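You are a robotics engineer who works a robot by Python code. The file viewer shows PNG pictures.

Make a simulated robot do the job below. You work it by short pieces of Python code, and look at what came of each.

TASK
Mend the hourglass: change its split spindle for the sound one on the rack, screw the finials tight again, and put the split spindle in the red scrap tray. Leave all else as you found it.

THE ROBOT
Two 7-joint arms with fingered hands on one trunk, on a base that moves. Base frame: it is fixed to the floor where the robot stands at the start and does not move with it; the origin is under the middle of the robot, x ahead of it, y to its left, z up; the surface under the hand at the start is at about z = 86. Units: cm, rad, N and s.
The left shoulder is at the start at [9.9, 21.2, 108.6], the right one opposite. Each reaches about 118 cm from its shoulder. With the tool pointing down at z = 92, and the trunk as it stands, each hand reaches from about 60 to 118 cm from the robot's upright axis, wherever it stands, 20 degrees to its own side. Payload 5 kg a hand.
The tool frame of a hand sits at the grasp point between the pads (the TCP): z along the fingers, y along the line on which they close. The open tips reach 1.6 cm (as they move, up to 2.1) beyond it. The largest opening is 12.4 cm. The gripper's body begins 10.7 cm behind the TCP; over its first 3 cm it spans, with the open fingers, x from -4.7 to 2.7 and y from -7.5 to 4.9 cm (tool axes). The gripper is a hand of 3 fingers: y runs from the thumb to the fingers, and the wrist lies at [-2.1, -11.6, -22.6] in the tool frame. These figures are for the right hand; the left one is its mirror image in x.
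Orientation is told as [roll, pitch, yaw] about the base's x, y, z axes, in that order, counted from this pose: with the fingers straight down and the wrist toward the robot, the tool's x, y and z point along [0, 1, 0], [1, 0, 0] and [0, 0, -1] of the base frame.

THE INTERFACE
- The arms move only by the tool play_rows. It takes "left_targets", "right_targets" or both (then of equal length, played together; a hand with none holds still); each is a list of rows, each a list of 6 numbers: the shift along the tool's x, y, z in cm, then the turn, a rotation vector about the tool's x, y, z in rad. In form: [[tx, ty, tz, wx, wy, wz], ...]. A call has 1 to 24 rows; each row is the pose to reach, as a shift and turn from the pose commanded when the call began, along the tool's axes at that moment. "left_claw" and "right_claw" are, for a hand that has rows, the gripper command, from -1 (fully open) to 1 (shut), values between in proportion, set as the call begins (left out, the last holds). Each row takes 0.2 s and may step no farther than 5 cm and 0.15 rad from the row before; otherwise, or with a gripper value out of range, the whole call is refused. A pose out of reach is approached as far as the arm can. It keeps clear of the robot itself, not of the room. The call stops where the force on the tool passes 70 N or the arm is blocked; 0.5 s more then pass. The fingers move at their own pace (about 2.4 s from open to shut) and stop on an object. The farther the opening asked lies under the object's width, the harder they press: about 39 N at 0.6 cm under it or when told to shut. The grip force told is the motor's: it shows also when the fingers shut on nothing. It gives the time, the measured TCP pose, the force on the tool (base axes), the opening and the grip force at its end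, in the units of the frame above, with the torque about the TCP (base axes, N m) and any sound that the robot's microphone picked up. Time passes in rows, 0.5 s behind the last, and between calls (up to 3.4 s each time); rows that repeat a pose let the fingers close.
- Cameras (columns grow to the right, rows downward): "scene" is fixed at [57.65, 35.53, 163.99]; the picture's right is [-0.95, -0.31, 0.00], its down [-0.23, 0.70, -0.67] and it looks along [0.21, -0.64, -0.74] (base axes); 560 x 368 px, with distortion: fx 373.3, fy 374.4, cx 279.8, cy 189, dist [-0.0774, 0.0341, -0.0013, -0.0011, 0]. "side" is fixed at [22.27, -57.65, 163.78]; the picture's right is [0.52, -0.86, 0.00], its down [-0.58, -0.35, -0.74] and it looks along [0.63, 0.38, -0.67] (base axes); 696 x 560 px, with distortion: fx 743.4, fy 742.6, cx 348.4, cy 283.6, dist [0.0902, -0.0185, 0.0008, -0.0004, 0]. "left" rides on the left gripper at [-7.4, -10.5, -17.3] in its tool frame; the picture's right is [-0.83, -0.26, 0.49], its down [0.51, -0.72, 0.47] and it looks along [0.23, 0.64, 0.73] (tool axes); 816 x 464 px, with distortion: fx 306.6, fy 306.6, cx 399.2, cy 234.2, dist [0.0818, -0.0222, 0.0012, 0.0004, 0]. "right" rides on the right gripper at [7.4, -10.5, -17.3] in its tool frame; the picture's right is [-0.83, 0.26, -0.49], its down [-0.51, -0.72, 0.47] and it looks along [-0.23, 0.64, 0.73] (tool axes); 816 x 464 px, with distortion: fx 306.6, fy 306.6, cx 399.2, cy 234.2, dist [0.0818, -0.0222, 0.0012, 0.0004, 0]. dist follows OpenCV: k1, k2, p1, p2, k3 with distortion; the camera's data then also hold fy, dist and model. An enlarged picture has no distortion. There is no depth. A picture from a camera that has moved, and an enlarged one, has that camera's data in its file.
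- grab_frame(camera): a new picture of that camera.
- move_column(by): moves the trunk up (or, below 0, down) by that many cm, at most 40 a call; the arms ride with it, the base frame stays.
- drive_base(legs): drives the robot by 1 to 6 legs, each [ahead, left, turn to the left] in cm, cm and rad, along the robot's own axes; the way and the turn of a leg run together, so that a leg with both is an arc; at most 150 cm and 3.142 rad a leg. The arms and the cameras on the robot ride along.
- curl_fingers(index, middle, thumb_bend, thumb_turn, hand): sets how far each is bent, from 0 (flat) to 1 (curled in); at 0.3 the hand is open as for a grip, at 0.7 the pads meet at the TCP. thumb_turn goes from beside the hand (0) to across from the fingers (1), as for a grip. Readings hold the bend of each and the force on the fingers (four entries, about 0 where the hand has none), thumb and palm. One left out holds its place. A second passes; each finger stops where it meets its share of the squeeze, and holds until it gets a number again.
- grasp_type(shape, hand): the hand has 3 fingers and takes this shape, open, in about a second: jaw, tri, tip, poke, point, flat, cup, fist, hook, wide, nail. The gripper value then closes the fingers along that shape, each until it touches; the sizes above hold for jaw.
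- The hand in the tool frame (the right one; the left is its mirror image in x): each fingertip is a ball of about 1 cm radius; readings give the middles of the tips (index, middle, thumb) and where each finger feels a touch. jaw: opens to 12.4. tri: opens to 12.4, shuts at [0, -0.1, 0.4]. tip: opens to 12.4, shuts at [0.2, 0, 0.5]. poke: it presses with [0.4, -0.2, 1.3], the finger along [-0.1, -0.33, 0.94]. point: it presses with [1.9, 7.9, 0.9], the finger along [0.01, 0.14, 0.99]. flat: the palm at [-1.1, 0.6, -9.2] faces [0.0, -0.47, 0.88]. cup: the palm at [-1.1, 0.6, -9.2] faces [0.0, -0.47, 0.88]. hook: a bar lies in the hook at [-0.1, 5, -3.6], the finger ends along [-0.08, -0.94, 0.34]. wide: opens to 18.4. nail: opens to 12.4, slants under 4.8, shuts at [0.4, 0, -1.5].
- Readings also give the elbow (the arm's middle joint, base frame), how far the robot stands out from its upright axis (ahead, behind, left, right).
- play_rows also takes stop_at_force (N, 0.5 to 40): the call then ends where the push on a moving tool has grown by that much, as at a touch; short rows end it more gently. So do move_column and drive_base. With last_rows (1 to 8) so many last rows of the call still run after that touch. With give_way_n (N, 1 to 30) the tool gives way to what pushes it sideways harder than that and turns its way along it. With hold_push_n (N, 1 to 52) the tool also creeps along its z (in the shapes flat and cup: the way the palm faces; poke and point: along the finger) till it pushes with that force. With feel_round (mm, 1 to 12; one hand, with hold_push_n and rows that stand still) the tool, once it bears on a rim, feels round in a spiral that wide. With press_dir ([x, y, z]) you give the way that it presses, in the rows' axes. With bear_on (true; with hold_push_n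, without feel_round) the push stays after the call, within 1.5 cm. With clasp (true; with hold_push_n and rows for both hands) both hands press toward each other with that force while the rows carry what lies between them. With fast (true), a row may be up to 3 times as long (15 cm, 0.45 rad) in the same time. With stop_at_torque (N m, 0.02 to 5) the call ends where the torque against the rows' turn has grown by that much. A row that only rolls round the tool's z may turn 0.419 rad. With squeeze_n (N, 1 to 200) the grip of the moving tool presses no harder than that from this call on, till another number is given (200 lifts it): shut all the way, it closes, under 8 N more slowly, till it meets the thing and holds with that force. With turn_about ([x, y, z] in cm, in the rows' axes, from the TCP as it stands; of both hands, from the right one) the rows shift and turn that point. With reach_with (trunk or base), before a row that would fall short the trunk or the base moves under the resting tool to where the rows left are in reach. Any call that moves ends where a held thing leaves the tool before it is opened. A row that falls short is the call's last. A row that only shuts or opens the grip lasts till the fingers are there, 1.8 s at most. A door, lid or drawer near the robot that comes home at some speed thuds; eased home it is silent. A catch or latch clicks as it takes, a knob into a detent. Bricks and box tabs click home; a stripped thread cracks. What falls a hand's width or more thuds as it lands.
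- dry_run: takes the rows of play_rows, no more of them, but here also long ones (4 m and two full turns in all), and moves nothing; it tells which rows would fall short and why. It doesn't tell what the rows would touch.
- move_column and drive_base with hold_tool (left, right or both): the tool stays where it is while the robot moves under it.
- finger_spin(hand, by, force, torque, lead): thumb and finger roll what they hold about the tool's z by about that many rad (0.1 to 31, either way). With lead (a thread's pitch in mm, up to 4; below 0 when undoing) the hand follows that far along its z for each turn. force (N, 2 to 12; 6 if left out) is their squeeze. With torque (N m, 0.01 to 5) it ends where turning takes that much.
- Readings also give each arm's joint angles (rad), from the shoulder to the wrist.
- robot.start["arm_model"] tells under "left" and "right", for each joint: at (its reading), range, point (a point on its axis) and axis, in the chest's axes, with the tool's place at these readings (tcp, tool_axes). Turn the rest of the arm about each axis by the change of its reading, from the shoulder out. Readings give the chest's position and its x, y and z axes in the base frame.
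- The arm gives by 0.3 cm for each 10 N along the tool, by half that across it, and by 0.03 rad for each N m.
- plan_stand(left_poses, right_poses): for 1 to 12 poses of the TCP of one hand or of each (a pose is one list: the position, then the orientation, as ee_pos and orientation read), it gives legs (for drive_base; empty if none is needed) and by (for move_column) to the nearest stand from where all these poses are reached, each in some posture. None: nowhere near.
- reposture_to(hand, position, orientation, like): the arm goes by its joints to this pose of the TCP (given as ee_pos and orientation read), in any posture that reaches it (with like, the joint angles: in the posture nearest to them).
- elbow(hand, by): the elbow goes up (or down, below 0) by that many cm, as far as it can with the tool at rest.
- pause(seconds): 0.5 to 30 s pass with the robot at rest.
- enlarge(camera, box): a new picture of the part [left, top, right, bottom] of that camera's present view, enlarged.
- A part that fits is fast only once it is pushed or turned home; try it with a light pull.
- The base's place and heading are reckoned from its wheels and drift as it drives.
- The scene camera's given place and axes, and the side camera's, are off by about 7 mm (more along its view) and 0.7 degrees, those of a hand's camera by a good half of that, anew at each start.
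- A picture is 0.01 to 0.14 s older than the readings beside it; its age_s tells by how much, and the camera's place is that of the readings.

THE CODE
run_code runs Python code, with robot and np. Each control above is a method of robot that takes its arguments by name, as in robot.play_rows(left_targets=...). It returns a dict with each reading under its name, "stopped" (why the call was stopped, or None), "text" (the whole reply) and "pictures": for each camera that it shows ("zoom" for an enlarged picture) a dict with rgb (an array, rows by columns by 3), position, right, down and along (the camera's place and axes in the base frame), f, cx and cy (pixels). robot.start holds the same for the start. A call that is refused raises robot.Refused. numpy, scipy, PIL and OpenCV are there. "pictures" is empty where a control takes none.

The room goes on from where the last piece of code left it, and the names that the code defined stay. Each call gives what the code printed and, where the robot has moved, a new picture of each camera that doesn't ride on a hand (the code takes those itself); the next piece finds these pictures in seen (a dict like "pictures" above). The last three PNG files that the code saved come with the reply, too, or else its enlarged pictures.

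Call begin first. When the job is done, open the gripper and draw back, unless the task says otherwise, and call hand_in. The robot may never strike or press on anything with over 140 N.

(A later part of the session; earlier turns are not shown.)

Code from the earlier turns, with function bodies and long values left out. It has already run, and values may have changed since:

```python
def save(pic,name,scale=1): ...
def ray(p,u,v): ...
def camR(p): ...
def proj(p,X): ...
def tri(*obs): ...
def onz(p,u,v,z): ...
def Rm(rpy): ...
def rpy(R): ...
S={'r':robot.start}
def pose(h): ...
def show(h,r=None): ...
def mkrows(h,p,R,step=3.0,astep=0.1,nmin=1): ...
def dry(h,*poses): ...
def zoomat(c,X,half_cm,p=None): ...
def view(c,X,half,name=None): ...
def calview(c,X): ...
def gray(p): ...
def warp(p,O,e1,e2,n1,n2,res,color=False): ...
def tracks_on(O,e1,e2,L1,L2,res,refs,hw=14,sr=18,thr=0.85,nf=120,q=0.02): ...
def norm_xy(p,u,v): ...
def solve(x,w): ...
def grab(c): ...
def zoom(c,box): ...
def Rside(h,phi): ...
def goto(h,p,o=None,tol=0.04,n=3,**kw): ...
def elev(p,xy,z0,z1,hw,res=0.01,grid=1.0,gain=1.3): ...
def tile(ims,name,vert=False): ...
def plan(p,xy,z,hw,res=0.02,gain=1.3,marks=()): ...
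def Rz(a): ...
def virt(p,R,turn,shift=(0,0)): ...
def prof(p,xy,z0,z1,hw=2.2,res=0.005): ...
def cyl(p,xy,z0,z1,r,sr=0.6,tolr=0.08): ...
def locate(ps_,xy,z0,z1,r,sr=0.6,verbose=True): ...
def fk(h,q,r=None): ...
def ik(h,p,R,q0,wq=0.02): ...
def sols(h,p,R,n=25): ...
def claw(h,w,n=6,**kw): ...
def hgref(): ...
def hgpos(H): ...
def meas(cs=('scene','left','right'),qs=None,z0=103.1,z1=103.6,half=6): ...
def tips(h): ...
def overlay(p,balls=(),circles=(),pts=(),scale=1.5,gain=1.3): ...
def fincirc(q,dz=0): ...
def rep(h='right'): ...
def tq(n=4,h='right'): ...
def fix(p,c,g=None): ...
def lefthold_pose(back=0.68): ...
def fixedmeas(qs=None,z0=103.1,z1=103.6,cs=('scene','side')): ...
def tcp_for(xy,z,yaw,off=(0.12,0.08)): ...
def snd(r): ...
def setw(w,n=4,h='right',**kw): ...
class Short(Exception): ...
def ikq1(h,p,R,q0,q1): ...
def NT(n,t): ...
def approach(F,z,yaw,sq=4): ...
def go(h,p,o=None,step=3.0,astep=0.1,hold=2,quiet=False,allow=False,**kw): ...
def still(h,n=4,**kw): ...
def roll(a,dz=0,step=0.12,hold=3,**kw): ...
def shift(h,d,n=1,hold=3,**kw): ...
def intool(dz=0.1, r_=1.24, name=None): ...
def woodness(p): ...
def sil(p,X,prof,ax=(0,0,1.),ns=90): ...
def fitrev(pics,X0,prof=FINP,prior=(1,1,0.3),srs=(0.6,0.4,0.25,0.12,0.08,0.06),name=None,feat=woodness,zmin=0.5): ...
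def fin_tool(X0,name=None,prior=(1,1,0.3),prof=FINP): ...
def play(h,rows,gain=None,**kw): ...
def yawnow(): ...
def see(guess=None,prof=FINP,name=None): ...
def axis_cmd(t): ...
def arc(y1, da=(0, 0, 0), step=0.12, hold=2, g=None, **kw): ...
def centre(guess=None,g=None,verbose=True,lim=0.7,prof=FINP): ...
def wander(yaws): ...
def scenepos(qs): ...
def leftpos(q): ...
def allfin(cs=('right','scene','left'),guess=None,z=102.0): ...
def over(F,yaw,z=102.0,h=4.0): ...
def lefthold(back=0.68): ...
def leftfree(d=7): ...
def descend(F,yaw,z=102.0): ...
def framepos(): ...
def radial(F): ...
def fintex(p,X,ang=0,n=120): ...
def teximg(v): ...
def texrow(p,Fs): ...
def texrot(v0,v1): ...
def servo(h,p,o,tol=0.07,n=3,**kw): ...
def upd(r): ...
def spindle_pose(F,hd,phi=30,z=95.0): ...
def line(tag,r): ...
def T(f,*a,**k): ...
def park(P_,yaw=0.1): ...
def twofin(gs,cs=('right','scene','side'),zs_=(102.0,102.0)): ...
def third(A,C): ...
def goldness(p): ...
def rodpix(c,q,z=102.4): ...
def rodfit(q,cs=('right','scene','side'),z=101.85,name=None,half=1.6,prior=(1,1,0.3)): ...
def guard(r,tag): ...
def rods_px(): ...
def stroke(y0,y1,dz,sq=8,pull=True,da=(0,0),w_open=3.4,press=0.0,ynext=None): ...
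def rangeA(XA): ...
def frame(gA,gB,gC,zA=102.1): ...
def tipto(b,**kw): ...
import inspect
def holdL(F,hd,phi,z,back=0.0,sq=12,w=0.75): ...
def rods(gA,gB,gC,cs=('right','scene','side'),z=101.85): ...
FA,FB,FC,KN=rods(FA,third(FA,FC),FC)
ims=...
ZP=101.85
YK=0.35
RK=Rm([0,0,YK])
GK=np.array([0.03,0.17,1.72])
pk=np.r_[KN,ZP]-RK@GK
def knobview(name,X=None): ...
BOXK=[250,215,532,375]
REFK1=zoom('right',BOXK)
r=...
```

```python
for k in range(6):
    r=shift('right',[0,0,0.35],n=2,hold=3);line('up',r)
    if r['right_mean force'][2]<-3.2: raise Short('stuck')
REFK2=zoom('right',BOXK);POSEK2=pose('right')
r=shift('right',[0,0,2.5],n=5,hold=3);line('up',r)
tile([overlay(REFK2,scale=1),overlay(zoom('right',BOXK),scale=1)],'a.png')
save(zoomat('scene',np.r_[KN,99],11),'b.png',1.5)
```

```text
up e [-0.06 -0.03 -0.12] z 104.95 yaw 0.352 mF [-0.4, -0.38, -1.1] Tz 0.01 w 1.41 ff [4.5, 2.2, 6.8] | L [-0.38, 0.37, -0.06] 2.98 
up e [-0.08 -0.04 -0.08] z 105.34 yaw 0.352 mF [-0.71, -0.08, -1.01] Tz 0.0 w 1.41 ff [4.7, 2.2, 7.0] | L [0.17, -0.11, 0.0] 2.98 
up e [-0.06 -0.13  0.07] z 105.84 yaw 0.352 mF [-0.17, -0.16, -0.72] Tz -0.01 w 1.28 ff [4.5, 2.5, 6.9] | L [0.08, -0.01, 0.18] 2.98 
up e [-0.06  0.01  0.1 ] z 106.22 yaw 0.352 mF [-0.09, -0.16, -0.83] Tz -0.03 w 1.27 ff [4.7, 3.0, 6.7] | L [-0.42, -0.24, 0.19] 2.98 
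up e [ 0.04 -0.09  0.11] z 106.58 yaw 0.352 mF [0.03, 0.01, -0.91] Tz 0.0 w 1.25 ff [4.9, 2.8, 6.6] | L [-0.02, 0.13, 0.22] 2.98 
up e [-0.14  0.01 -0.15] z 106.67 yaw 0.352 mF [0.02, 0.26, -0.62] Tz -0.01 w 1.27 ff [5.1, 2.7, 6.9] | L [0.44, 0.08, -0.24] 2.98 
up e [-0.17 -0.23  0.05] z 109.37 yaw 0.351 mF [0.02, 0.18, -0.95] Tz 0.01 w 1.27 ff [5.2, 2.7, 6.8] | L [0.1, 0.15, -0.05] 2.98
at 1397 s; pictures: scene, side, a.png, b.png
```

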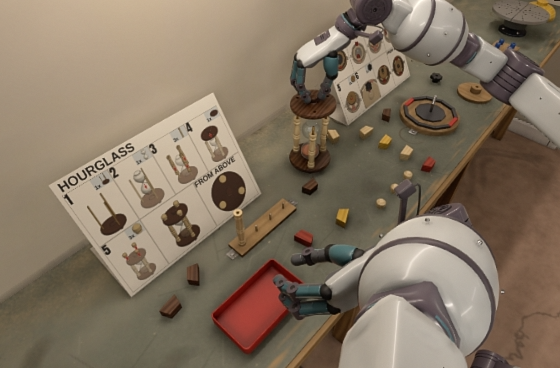

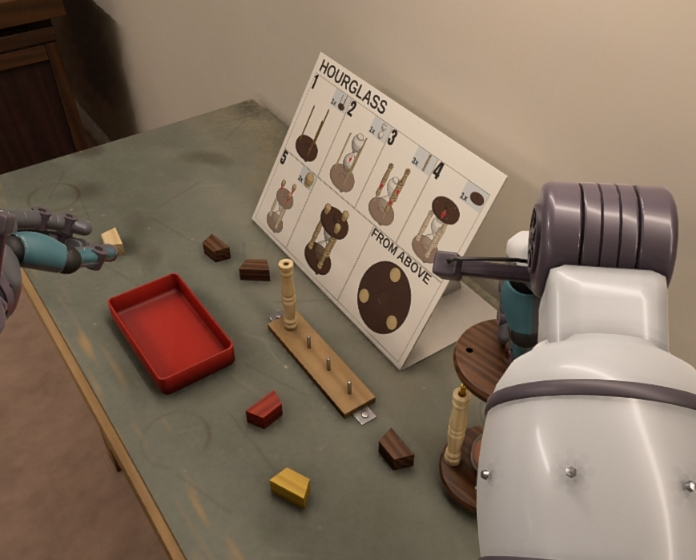

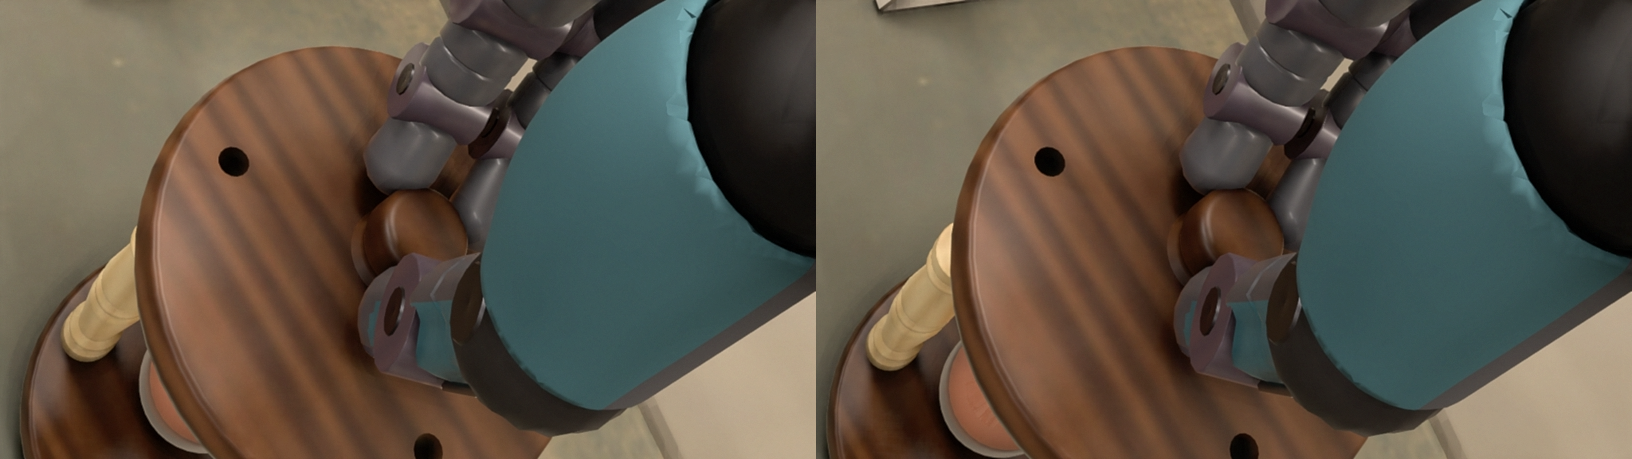

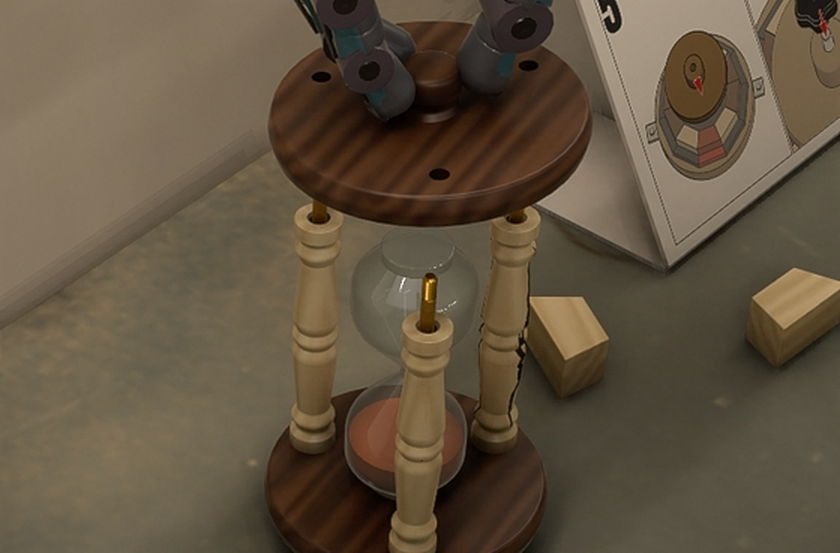

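```python
PL=np.array([60.5,-44.0])
pp=np.r_[PL,86.1+1.45]-RK@GK
go('right',np.r_[pp[:2],109.3],RK,step=1.5)
go('right',pp+[0,0,4],RK,step=1.5)
save(grab('right'),'a.png')
go('right',pp+[0,0,0.8],RK,step=0.8,stop_at_force=3)
for i in range(12):
    r=shift('right',[0,0,-0.15],hold=3);F=r['right_mean force'][2];line('dn',r)
    if F>0.3: break
save(zoom('right',BOXK),'b.png')
```

```text
right t 1399.5 pos [60.5, -44.11, 109.44] ori [0.0, 0.003, 0.351] F [0.1, 0.8, -0.9] T [-0.03, 0.01, 0.02] w 1.4 gf 7.4 ff [5.7, 2.6, 0.0, 0.0, 6.9, 0.0] stop None
right t 1402.4 pos [60.25, -44.05, 93.12] ori [0.0, 0.003, 0.351] F [-0.1, -0.3, -1.0] T [-0.01, -0.01, 0.04] w 1.42 gf 7.7 ff [5.6, 2.5, 0.0, 0.1, 7.0, 0.1] stop None
right t 1404.4 pos [60.31, -44.06, 89.96] ori [0.0, 0.003, 0.351] F [-0.1, -0.6, -0.8] T [0.03, 0.02, 0.02] w 1.42 gf 7.6 ff [5.7, 3.4, 0.1, 0.0, 7.1, 0.1] stop None
dn e [-0.1  -0.01  0.  ] z 89.92 yaw 0.351 mF [-0.45, 0.18, -0.82] Tz 0.04 w 1.41 ff [5.8, 3.8, 7.1] | L [-0.05, -0.13, 0.06] 2.98 
dn e [-0.11  0.06 -0.07] z 89.7 yaw 0.351 mF [-0.33, -0.21, -0.92] Tz -0.01 w 1.41 ff [5.8, 3.7, 7.0] | L [-0.07, 0.16, 0.23] 2.98 
dn e [ 0.01 -0.02 -0.13] z 89.49 yaw 0.351 mF [-0.13, 0.08, -0.8] Tz -0.02 w 1.41 ff [5.6, 3.8, 7.1] | L [0.26, 0.11, 0.11] 2.98 
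dn e [-0.03  0.04 -0.02] z 89.45 yaw 0.351 mF [-0.06, -0.06, -0.81] Tz 0.01 w 1.36 ff [5.7, 3.7, 7.2] | L [-0.1, 0.05, 0.19] 2.98 
dn e [-0.19 -0.28  0.07] z 89.39 yaw 0.351 mF [-0.04, 0.56, -0.27] Tz 0.0 w 1.33 ff [5.8, 3.2, 6.9] | L [-0.34, 0.19, 0.11] 2.98 
dn e [-0.2  -0.28  0.17] z 89.34 yaw 0.351 mF [0.09, 0.09, 0.56] Tz -0.02 w 1.33 ff [5.9, 3.4, 7.2] | L [-0.38, -0.09, 0.05] 2.98
at 1410 s; pictures: scene, side, a.png, b.png
```

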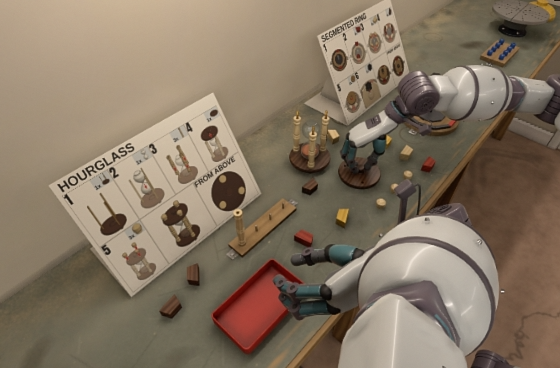

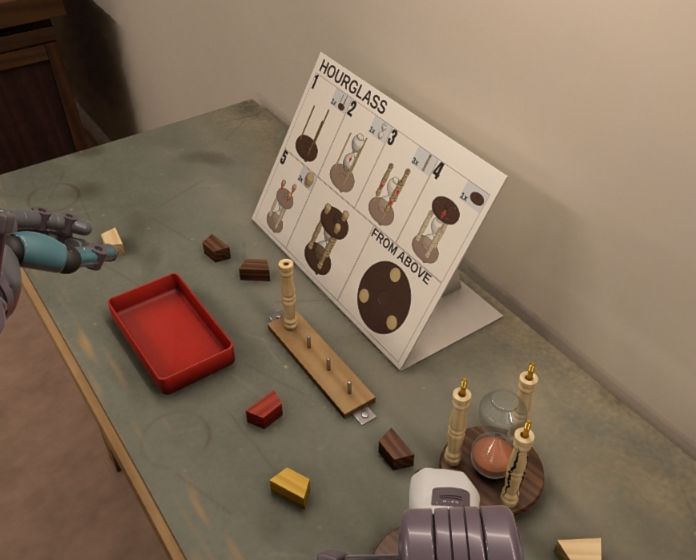

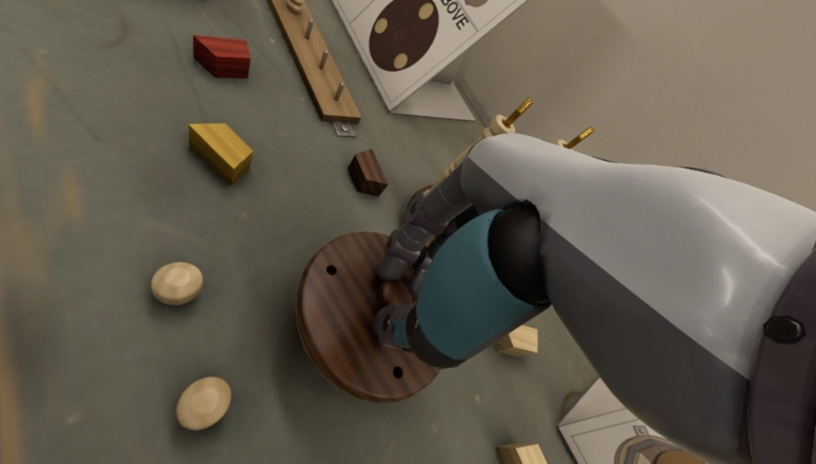

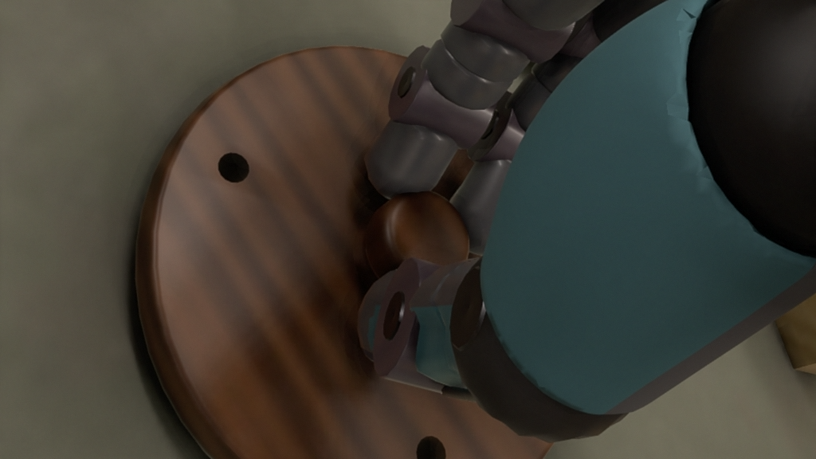

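```python
line('open',setw(3.4,7));POSEPL=pose('right');REFPL=zoom('right',BOXK)
shift('right',[0,0,5],n=4,hold=1)
go('right',[60,-47,110],RK,quiet=True)
go('right',[68,-58,114],[0,0,0.7])
FA,FB,FC,KN=rods(FA,FB,FC,z=101.8)
tile([elev(zoomat(c,np.r_[FC,96],8),FC,87.5,103.5,2.5,res=0.016) for c in ('right','side','scene')]+[elev(zoomat('scene',np.r_[KN,96],8),KN,87.5,103.5,3.5,res=0.016)],'a.png')
SR=np.array([83.6,-11.1])
tile([elev(zoomat(c,np.r_[SR,93],8),SR,85.5,101.5,2.5,res=0.016) for c in ('side','scene')],'b.png')
save(zoomat('right',np.r_[KN,97],10),'c.png',1.3)
```

```text
open e [-0.09 -0.07  0.04] z 89.21 yaw 0.351 mF [0.07, 0.1, 0.27] Tz 0.0 w 3.15 ff [0.0, 0.1, 0.1] | L [0.19, 0.02, -0.05] 2.98 
right t 1417.4 pos [68.02, -57.76, 114.31] ori [-0.006, 0.001, 0.702] F [0.3, 0.1, -0.7] T [0.03, 0.02, -0.02] w 3.15 gf 0.1 ff [0.0, 0.0, 0.0, 0.0, 0.0, 0.1] stop None
[(array([ 74.07, -40.79, 101.61]), 55), (array([ 79.93, -46.13, 101.51]), 66), (array([ 72.33, -48.54, 101.6 ]), 67)]
frame [ 75.44 -45.16] 77.38916194016576 [7.92, 7.97, 7.94]
at 1417 s; pictures: scene, side, a.png, b.png, c.png
```

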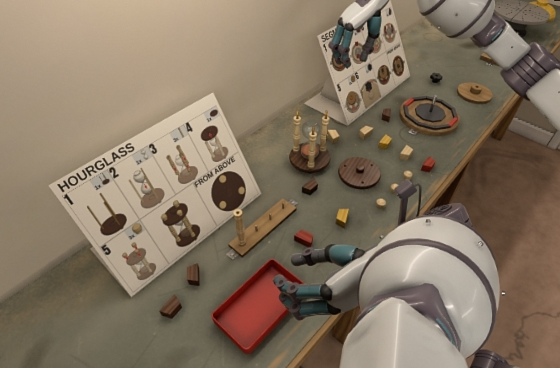

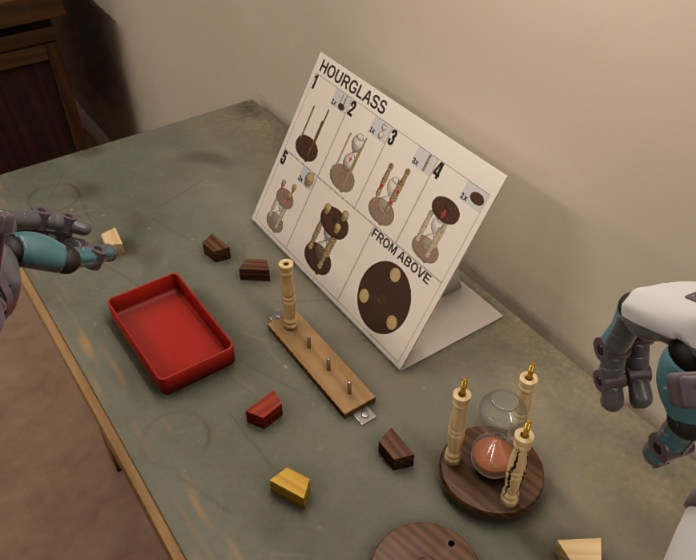

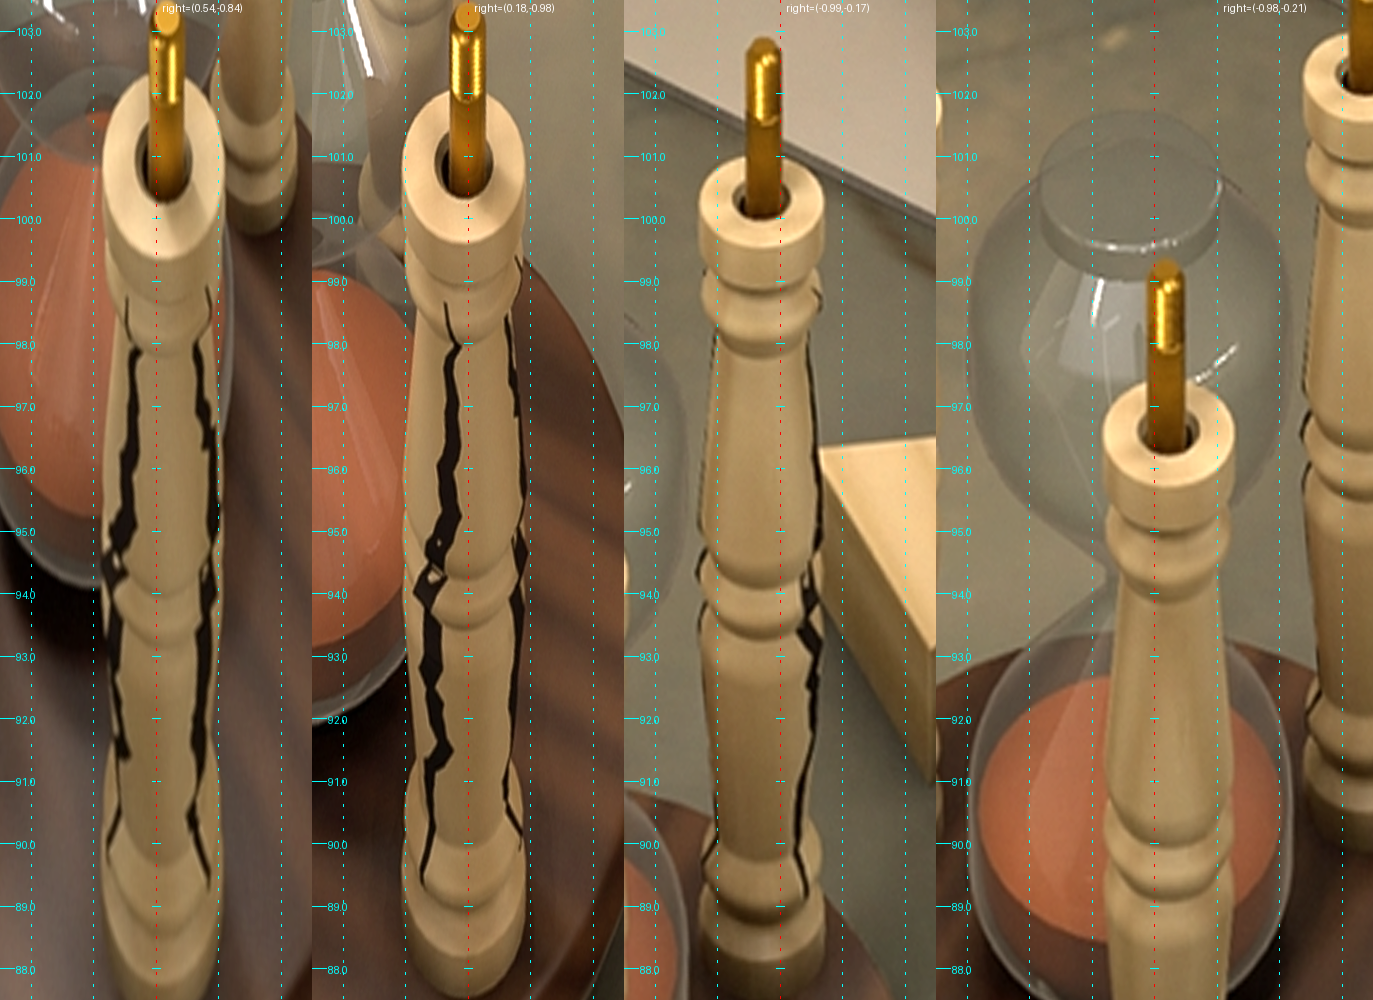

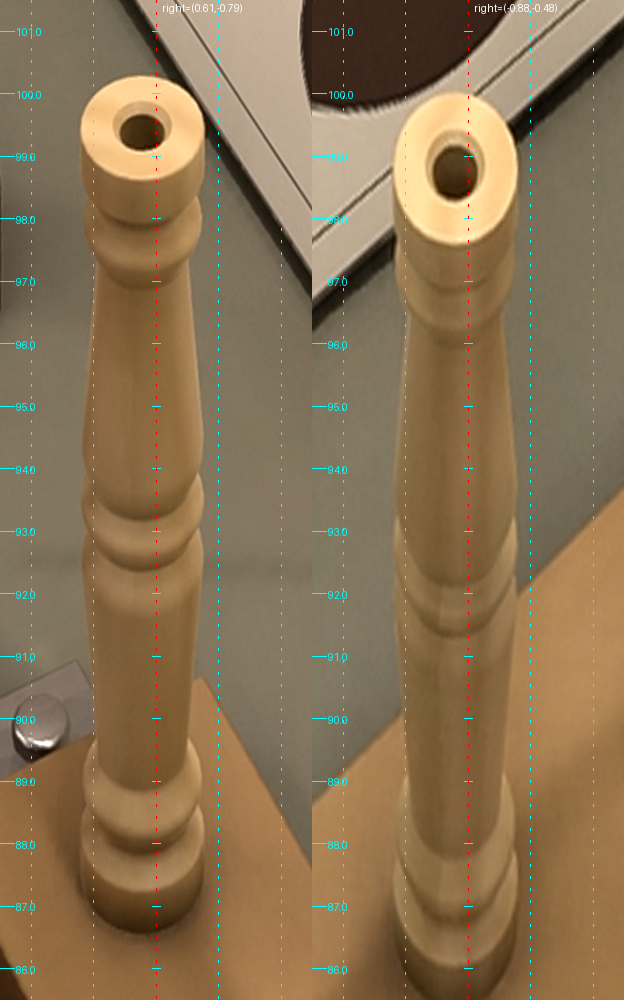

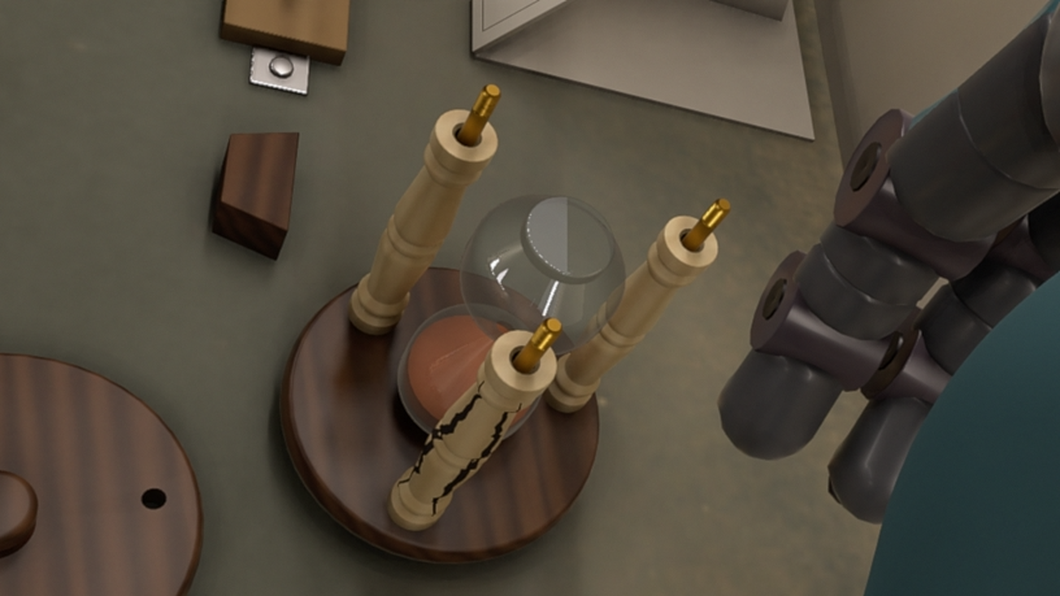

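```python
for p_,R_ in [([80,25,112],Rside(5,30)),([85,35,115],Rside(10,30)),([80,30,100],Rside(5,35)),([80,40,110],Rside(15,50))]:
    print(p_);dry('left',(p_,R_))
def RsideR(h,phi):
    R=Rside(h,phi);return R@np.diag([-1,-1,1])
print('right options')
up=([72.6,-48.5,116],[0,0,-1.0]);mid=([66,-25,116],[0,0,0.0]);ov=([71,-3,108],[0,0,0.0])
dry('right',([72.6,-48.5,110],[0,0,-1.0]),([72.6,-48.5,100],[0,0,-1.0]),up,mid,ov,([71.5,-2,100],RsideR(65,50)),([71.5,-2,91],RsideR(65,22)))
print(S['r']['right_joint angles'],S['r']['chest position'])
```

```text
[80, 25, 112]
every row is in reach
left fingertips at the last pose, as now bent (base frame): [[80.3, 27.9, 112.7], [79.2, 27.8, 110.6], [80.3, 22.7, 111.9]]
[85, 35, 115]
every row is in reach
left fingertips at the last pose, as now bent (base frame): [[85.1, 38.0, 115.7], [83.9, 37.8, 113.6], [85.5, 32.8, 114.9]]
[80, 30, 100]
every row is in reach
left fingertips at the last pose, as now bent (base frame): [[80.4, 33.0, 100.6], [79.0, 32.8, 98.6], [80.3, 27.7, 99.9]]
[80, 40, 110]
left hand would fall short: row 1 (row 1: joint 1, 6 at its end (1 is at the shoulder); short by 17.8 cm and 0.262 rad; another posture of the arm reaches the last pose; with reach_with the robot looks for a place from which the rows are in reach)
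left fingertips at the last pose, as now bent (base frame): [[79.9, 43.1, 110.3], [78.2, 42.6, 108.8], [80.6, 37.8, 109.8]]
right options
every row is in reach
right fingertips at the last pose, as now bent (base frame): [[74.3, -2.6, 91.8], [73.8, -3.3, 89.5], [69.1, -0.7, 90.7]]
[2.142, 0.902, -0.974, 1.34, 1.756, -1.573, -0.515] [7.04, -2.12, 113.87]
at 1417 s; pictures: scene, side
```

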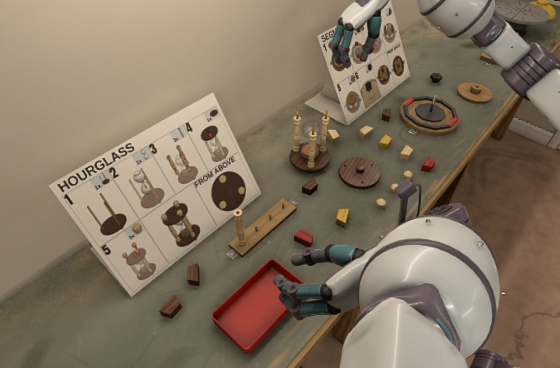

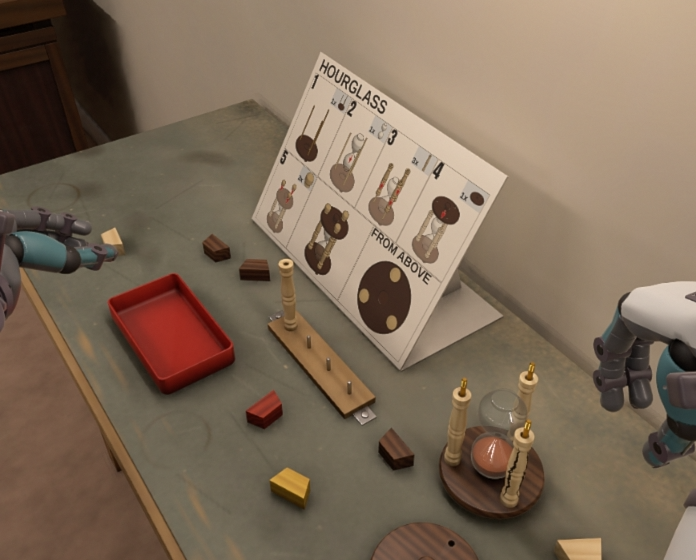

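```python
LPARK=(np.array([80,25,112.]),Rside(5,30))
go('left',*LPARK)
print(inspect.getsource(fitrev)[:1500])
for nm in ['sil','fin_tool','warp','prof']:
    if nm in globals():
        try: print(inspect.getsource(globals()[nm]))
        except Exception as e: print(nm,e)
```

```text
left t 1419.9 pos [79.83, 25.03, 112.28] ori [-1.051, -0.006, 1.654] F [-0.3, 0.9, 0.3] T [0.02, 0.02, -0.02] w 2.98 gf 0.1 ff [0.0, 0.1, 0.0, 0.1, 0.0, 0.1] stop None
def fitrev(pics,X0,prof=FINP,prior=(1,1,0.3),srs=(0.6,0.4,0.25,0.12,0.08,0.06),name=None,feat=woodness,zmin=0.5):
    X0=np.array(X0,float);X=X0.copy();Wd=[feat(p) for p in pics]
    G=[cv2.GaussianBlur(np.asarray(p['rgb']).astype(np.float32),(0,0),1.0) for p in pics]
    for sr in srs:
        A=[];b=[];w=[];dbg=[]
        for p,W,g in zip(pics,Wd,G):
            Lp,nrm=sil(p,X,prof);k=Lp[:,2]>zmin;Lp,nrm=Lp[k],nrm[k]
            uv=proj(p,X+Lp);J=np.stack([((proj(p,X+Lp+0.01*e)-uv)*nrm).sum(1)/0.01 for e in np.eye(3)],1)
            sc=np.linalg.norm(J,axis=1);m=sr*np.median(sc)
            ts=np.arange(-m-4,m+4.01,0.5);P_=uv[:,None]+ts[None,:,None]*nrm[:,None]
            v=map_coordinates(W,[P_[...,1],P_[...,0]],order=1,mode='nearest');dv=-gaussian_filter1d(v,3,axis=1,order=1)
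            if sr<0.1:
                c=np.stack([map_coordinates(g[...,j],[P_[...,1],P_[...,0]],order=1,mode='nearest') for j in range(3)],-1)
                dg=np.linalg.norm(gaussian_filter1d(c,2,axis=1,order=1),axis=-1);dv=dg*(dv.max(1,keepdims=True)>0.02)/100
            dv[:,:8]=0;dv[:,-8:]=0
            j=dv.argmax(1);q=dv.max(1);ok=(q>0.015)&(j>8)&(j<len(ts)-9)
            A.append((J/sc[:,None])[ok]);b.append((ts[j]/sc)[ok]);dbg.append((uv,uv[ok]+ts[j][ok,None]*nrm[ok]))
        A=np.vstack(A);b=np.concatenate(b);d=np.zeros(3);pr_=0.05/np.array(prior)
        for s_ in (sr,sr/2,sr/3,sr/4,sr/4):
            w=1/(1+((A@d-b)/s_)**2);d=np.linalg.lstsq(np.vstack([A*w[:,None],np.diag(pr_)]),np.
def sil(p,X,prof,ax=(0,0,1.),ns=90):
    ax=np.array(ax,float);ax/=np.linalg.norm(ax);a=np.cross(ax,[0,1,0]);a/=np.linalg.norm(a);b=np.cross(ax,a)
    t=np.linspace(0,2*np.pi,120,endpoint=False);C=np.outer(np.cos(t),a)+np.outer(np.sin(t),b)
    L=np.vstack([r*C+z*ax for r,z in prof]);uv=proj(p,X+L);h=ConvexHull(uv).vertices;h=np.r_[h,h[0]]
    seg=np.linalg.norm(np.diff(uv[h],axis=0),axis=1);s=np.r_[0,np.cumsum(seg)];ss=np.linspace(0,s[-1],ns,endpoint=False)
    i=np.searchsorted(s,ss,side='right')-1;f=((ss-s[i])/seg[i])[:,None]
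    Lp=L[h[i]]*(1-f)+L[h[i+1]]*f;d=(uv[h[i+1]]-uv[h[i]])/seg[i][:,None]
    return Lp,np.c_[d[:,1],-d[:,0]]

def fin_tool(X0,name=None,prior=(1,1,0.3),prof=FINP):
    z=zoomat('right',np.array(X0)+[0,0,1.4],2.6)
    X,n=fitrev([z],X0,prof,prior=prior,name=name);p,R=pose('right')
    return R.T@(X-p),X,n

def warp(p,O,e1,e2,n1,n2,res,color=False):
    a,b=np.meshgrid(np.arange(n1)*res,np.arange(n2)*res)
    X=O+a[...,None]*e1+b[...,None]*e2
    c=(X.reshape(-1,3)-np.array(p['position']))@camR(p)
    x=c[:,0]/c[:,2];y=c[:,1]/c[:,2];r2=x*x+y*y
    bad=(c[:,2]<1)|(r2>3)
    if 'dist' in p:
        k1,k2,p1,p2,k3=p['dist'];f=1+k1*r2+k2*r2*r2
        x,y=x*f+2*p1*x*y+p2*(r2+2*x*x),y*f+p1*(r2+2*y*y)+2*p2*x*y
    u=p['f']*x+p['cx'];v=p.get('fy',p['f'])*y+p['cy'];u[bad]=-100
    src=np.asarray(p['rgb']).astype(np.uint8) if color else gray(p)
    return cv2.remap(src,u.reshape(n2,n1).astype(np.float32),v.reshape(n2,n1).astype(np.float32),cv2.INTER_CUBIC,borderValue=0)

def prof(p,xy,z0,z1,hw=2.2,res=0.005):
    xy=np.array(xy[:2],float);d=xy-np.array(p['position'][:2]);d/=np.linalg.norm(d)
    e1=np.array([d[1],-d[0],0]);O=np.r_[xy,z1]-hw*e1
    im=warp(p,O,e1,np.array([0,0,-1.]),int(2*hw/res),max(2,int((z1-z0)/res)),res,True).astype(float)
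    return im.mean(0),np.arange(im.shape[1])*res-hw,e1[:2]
at 1420 s; pictures: scene, side
```

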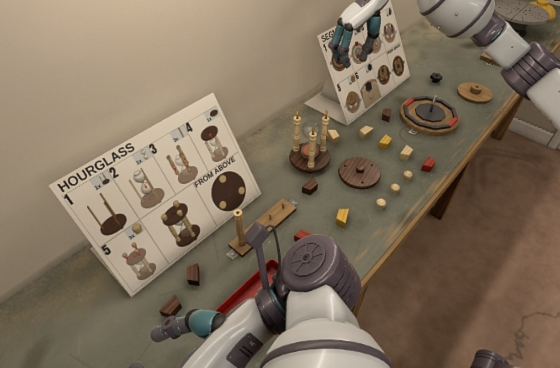

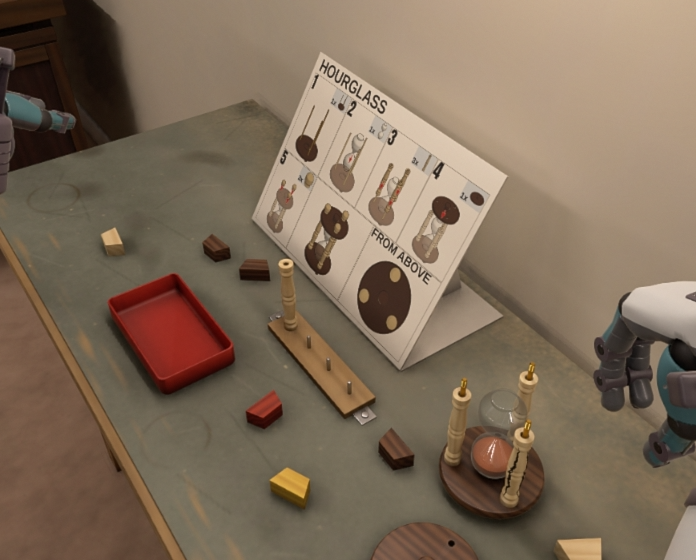

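```python
TIPP=[(0.29,-2.0),(0.29,-0.15),(0.19,0.0)]
def tipfit(q,cs=('right','scene','side'),z=102.8,name=None,prior=(1,1,0.3)):
    pics=[zoomat(c,np.r_[q[:2],z-0.8],2.0) for c in cs]
    return fitrev(pics,np.r_[q[:2],z],TIPP,prior=prior,srs=(0.3,0.2,0.15,0.1,0.06,0.04),feat=goldness,zmin=-1.7,name=name)
def rods2(gA,gB,gC,cs=('right','scene','side')):
    o=[tipfit(g_,cs=cs,name='a.png' if i==2 else None) for i,g_ in enumerate((gA,gB,gC))];A,B,C=[q[0][:2] for q in o];K=(A+B+C)/3
    print([(q[0],q[1]) for q in o])
    print('frame',K,np.degrees(np.arctan2(*(A-C)[::-1])),[round(float(np.linalg.norm(a_-b_)),2) for a_,b_ in ((A,B),(B,C),(A,C))]);return A,B,C,K
g=np.array([0.27,0.08]);FA,FB,FC,KN=rods2(FA+g,FB+g,FC+g)
COLP=[(0.99,-0.7),(0.99,0.0)]
def colfit(X,cs,name=None,prior=(1,1,0.3)):
    pics=[zoomat(c,np.array(X)-[0,0,0.4],2.2) for c in cs]
    return fitrev(pics,X,COLP,prior=prior,srs=(0.4,0.25,0.15,0.1,0.06,0.05),zmin=-0.55,name=name)
print(colfit(np.r_[FC,100.4],('right','scene','side'),name='b.png'))
YS=-1.0;RS=Rm([0,0,YS]);GS=np.array([0.03,0.1,-0.55])   # spindle top in tool axes
ps=np.r_[FC,100.42]-RS@GS
go('right',[70,-53,112],[0,0,0.2],quiet=True);go('right',ps+[0,0,9],RS)
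servo('right',ps+[0,0,5],RS)
print(S['r']['right_joint angles'])
print(tipfit(FC,('right',),prior=(1,1,0.03)))
save(zoomat('right',np.r_[FC,99],7),'c.png')
```

```text
[(array([ 74.32, -40.75, 102.87]), 131), (array([ 80.21, -46.12, 102.84]), 117), (array([ 72.6 , -48.53, 102.74]), 128)]
frame [ 75.71 -45.13] 77.59244259140652 [7.97, 7.98, 7.97]
(array([ 72.65, -48.43, 100.35]), 69)
right t 1424.9 pos [72.54, -48.78, 108.89] ori [-0.002, 0.001, -1.003] F [0.3, 0.5, 1.0] T [0.01, -0.02, 0.01] w 3.15 gf 0.1 ff [0.1, 0.0, 0.0, 0.0, 0.1, 0.1] stop None
right servo err [0.03 0.03 0.04] [-0.004, 0.0, -1.002] [-0.11, -0.11, -0.13]
[2.199, 0.759, -1.3, 1.707, 0.962, -1.854, 1.464]
(array([ 72.37, -48.47, 102.8 ]), 61)
at 1427 s; pictures: scene, side, c.png
```

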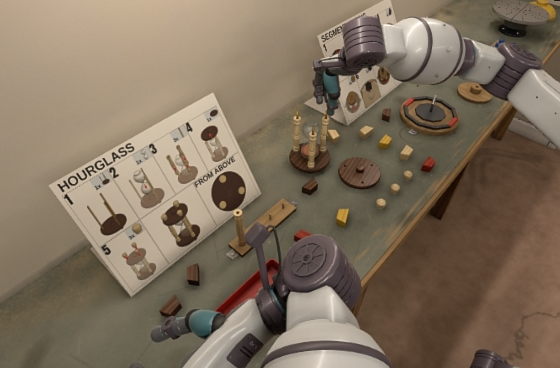

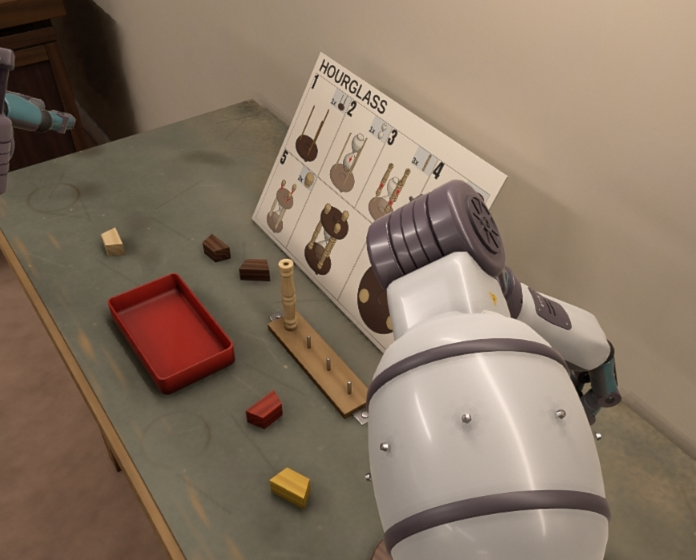

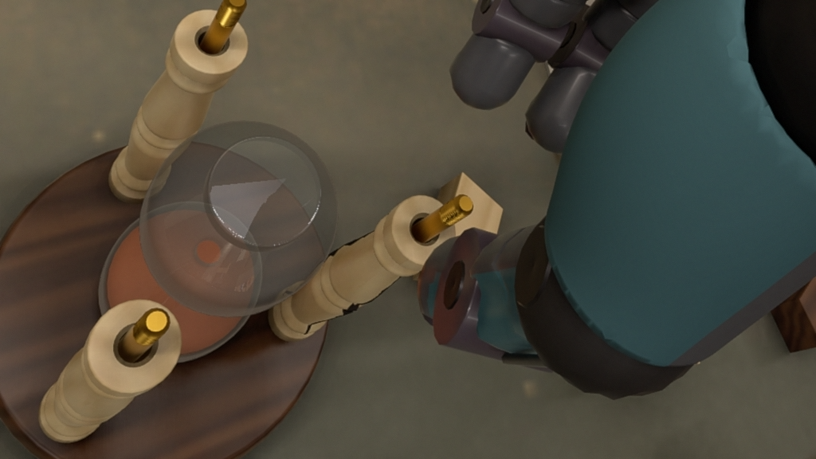

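```python
Xc,n=colfit(np.r_[72.4,-48.45,100.38],('right',),name='b.png',prior=(1,1,0.05));print(Xc,n)
Xr=np.array([72.38,-48.47])
ps=np.r_[Xr,100.4]-RS@GS
servo('right',ps+[0,0,2.0],RS)
print(tipfit(Xr,('right',),prior=(1,1,0.03)));print(colfit(np.r_[Xr,100.38],('right',),prior=(1,1,0.05)))
go('right',ps,RS,step=0.4,stop_at_force=1.5);servo('right',ps,RS)
print(tipfit(Xr,('right',),prior=(1,1,0.03)));print(colfit(np.r_[Xr,100.38],('right',),prior=(1,1,0.05)))
print(tips('right'))
save(zoomat('right',np.r_[FC,99],6),'c.png');save(zoomat('scene',np.r_[FC,99],6),'a.png',1.5)
```

```text
[ 72.41 -48.38 100.38] 20
right servo err [-0.11 -0.03 -0.07] [-0.004, 0.0, -1.002] [-0.17, 0.22, 0.04]
(array([ 72.28, -48.53, 102.8 ]), 60)
(array([ 72.32, -48.42, 100.38]), 17)
right t 1432.0 pos [72.22, -48.33, 99.87] ori [-0.002, 0.0, -1.002] F [-0.2, -0.1, 0.7] T [0.01, 0.01, 0.0] w 3.15 gf 0.1 ff [0.0, 0.0, 0.1, 0.0, 0.0, 0.1] stop None
right servo err [-0.04  0.01  0.05] [-0.004, 0.0, -1.002] [0.33, 0.26, -0.22]
(array([ 72.4 , -48.59, 102.8 ]), 42)
(array([ 72.27, -48.67, 100.38]), 13)
[[ 74.83 -50.04  99.25]
 [ 72.65 -51.31  99.3 ]
 [ 70.85 -45.98  99.41]]
at 1435 s; pictures: scene, side, b.png, c.png, a.png
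```

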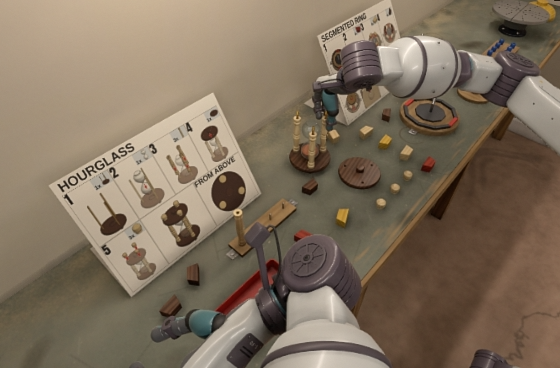

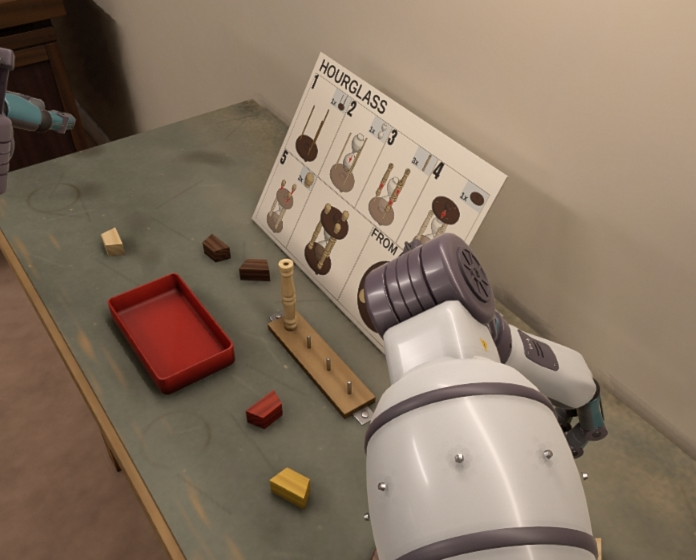

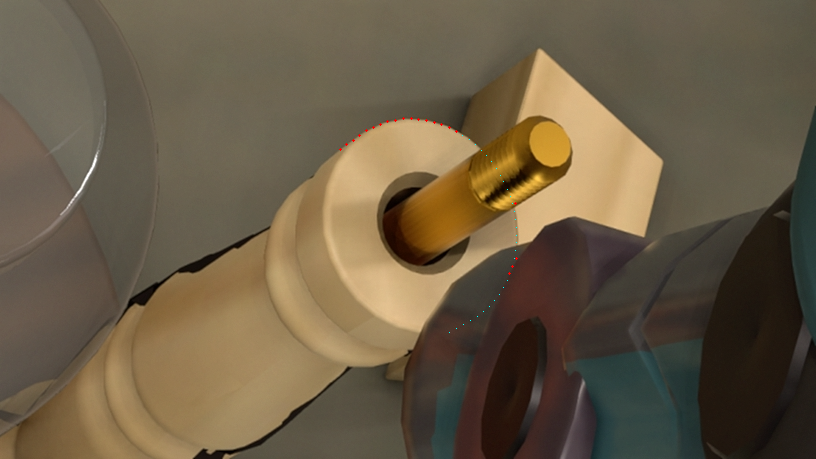

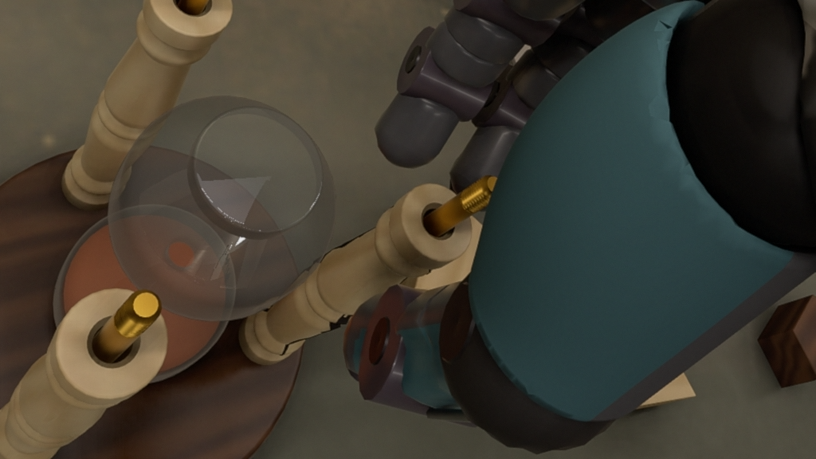

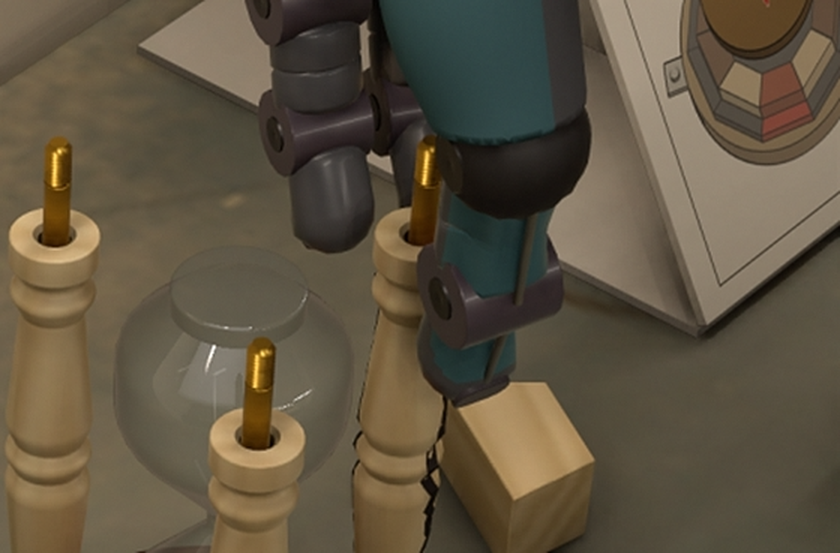

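```python
shift('right',[0,0,0.1],hold=1)
r=setw(0.5,7,squeeze_n=6);line('grip',r);print(tips('right'))
for k in range(5):
    r=shift('right',[0,0,0.4],n=2,hold=3);line('up',r)
    if np.linalg.norm(r['right_mean force'])>2.0: break
print(tipfit(FA,('scene',),prior=(1,1,0.03)),tipfit(FB,('scene',),prior=(1,1,0.03)))
save(zoomat('right',np.r_[FC,99],6),'c.png');save(zoomat('scene',np.r_[FC,96],10),'a.png',1.5)
```

```text
grip e [ 0.01  0.02 -0.08] z 99.89 yaw -1.002 mF [-0.11, 0.58, 0.02] Tz 0.02 w 0.8 ff [2.6, 0.8, 3.9] | L [0.15, 0.04, 0.08] 2.98 
[[ 74.25 -48.92  99.35]
 [ 72.17 -50.32  99.43]
 [ 71.46 -47.01  99.47]]
up e [ 0.04 -0.01 -0.15] z 100.22 yaw -1.002 mF [-0.18, 0.74, -0.27] Tz 0.01 w 0.83 ff [2.9, 0.7, 4.0] | L [0.0, -0.04, -0.02] 2.98 
up e [-0.08 -0.14  0.01] z 100.78 yaw -1.002 mF [0.54, 0.88, -0.1] Tz -0.01 w 1.03 ff [3.6, 1.0, 4.6] | L [0.11, -0.02, 0.08] 2.98 
up e [-0.09  0.03 -0.19] z 100.98 yaw -1.002 mF [0.42, 0.53, -0.27] Tz -0.01 w 1.06 ff [3.6, 1.2, 4.4] | L [0.32, -0.1, 0.2] 2.98 
up e [-0.13 -0.   -0.17] z 101.4 yaw -1.002 mF [-0.12, 0.45, -0.25] Tz 0.01 w 1.07 ff [3.6, 1.2, 4.4] | L [0.1, -0.26, -0.13] 2.98 
up e [ 0.   -0.04 -0.02] z 101.95 yaw -1.002 mF [-0.18, -0.22, -0.34] Tz 0.01 w 1.07 ff [3.7, 1.4, 4.3] | L [-0.02, -0.22, -0.14] 2.98 
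(array([ 74.18, -40.81, 102.8 ]), 65) (array([ 80.18, -46.05, 102.8 ]), 65)
at 1444 s; pictures: scene, side, c.png, a.png
```

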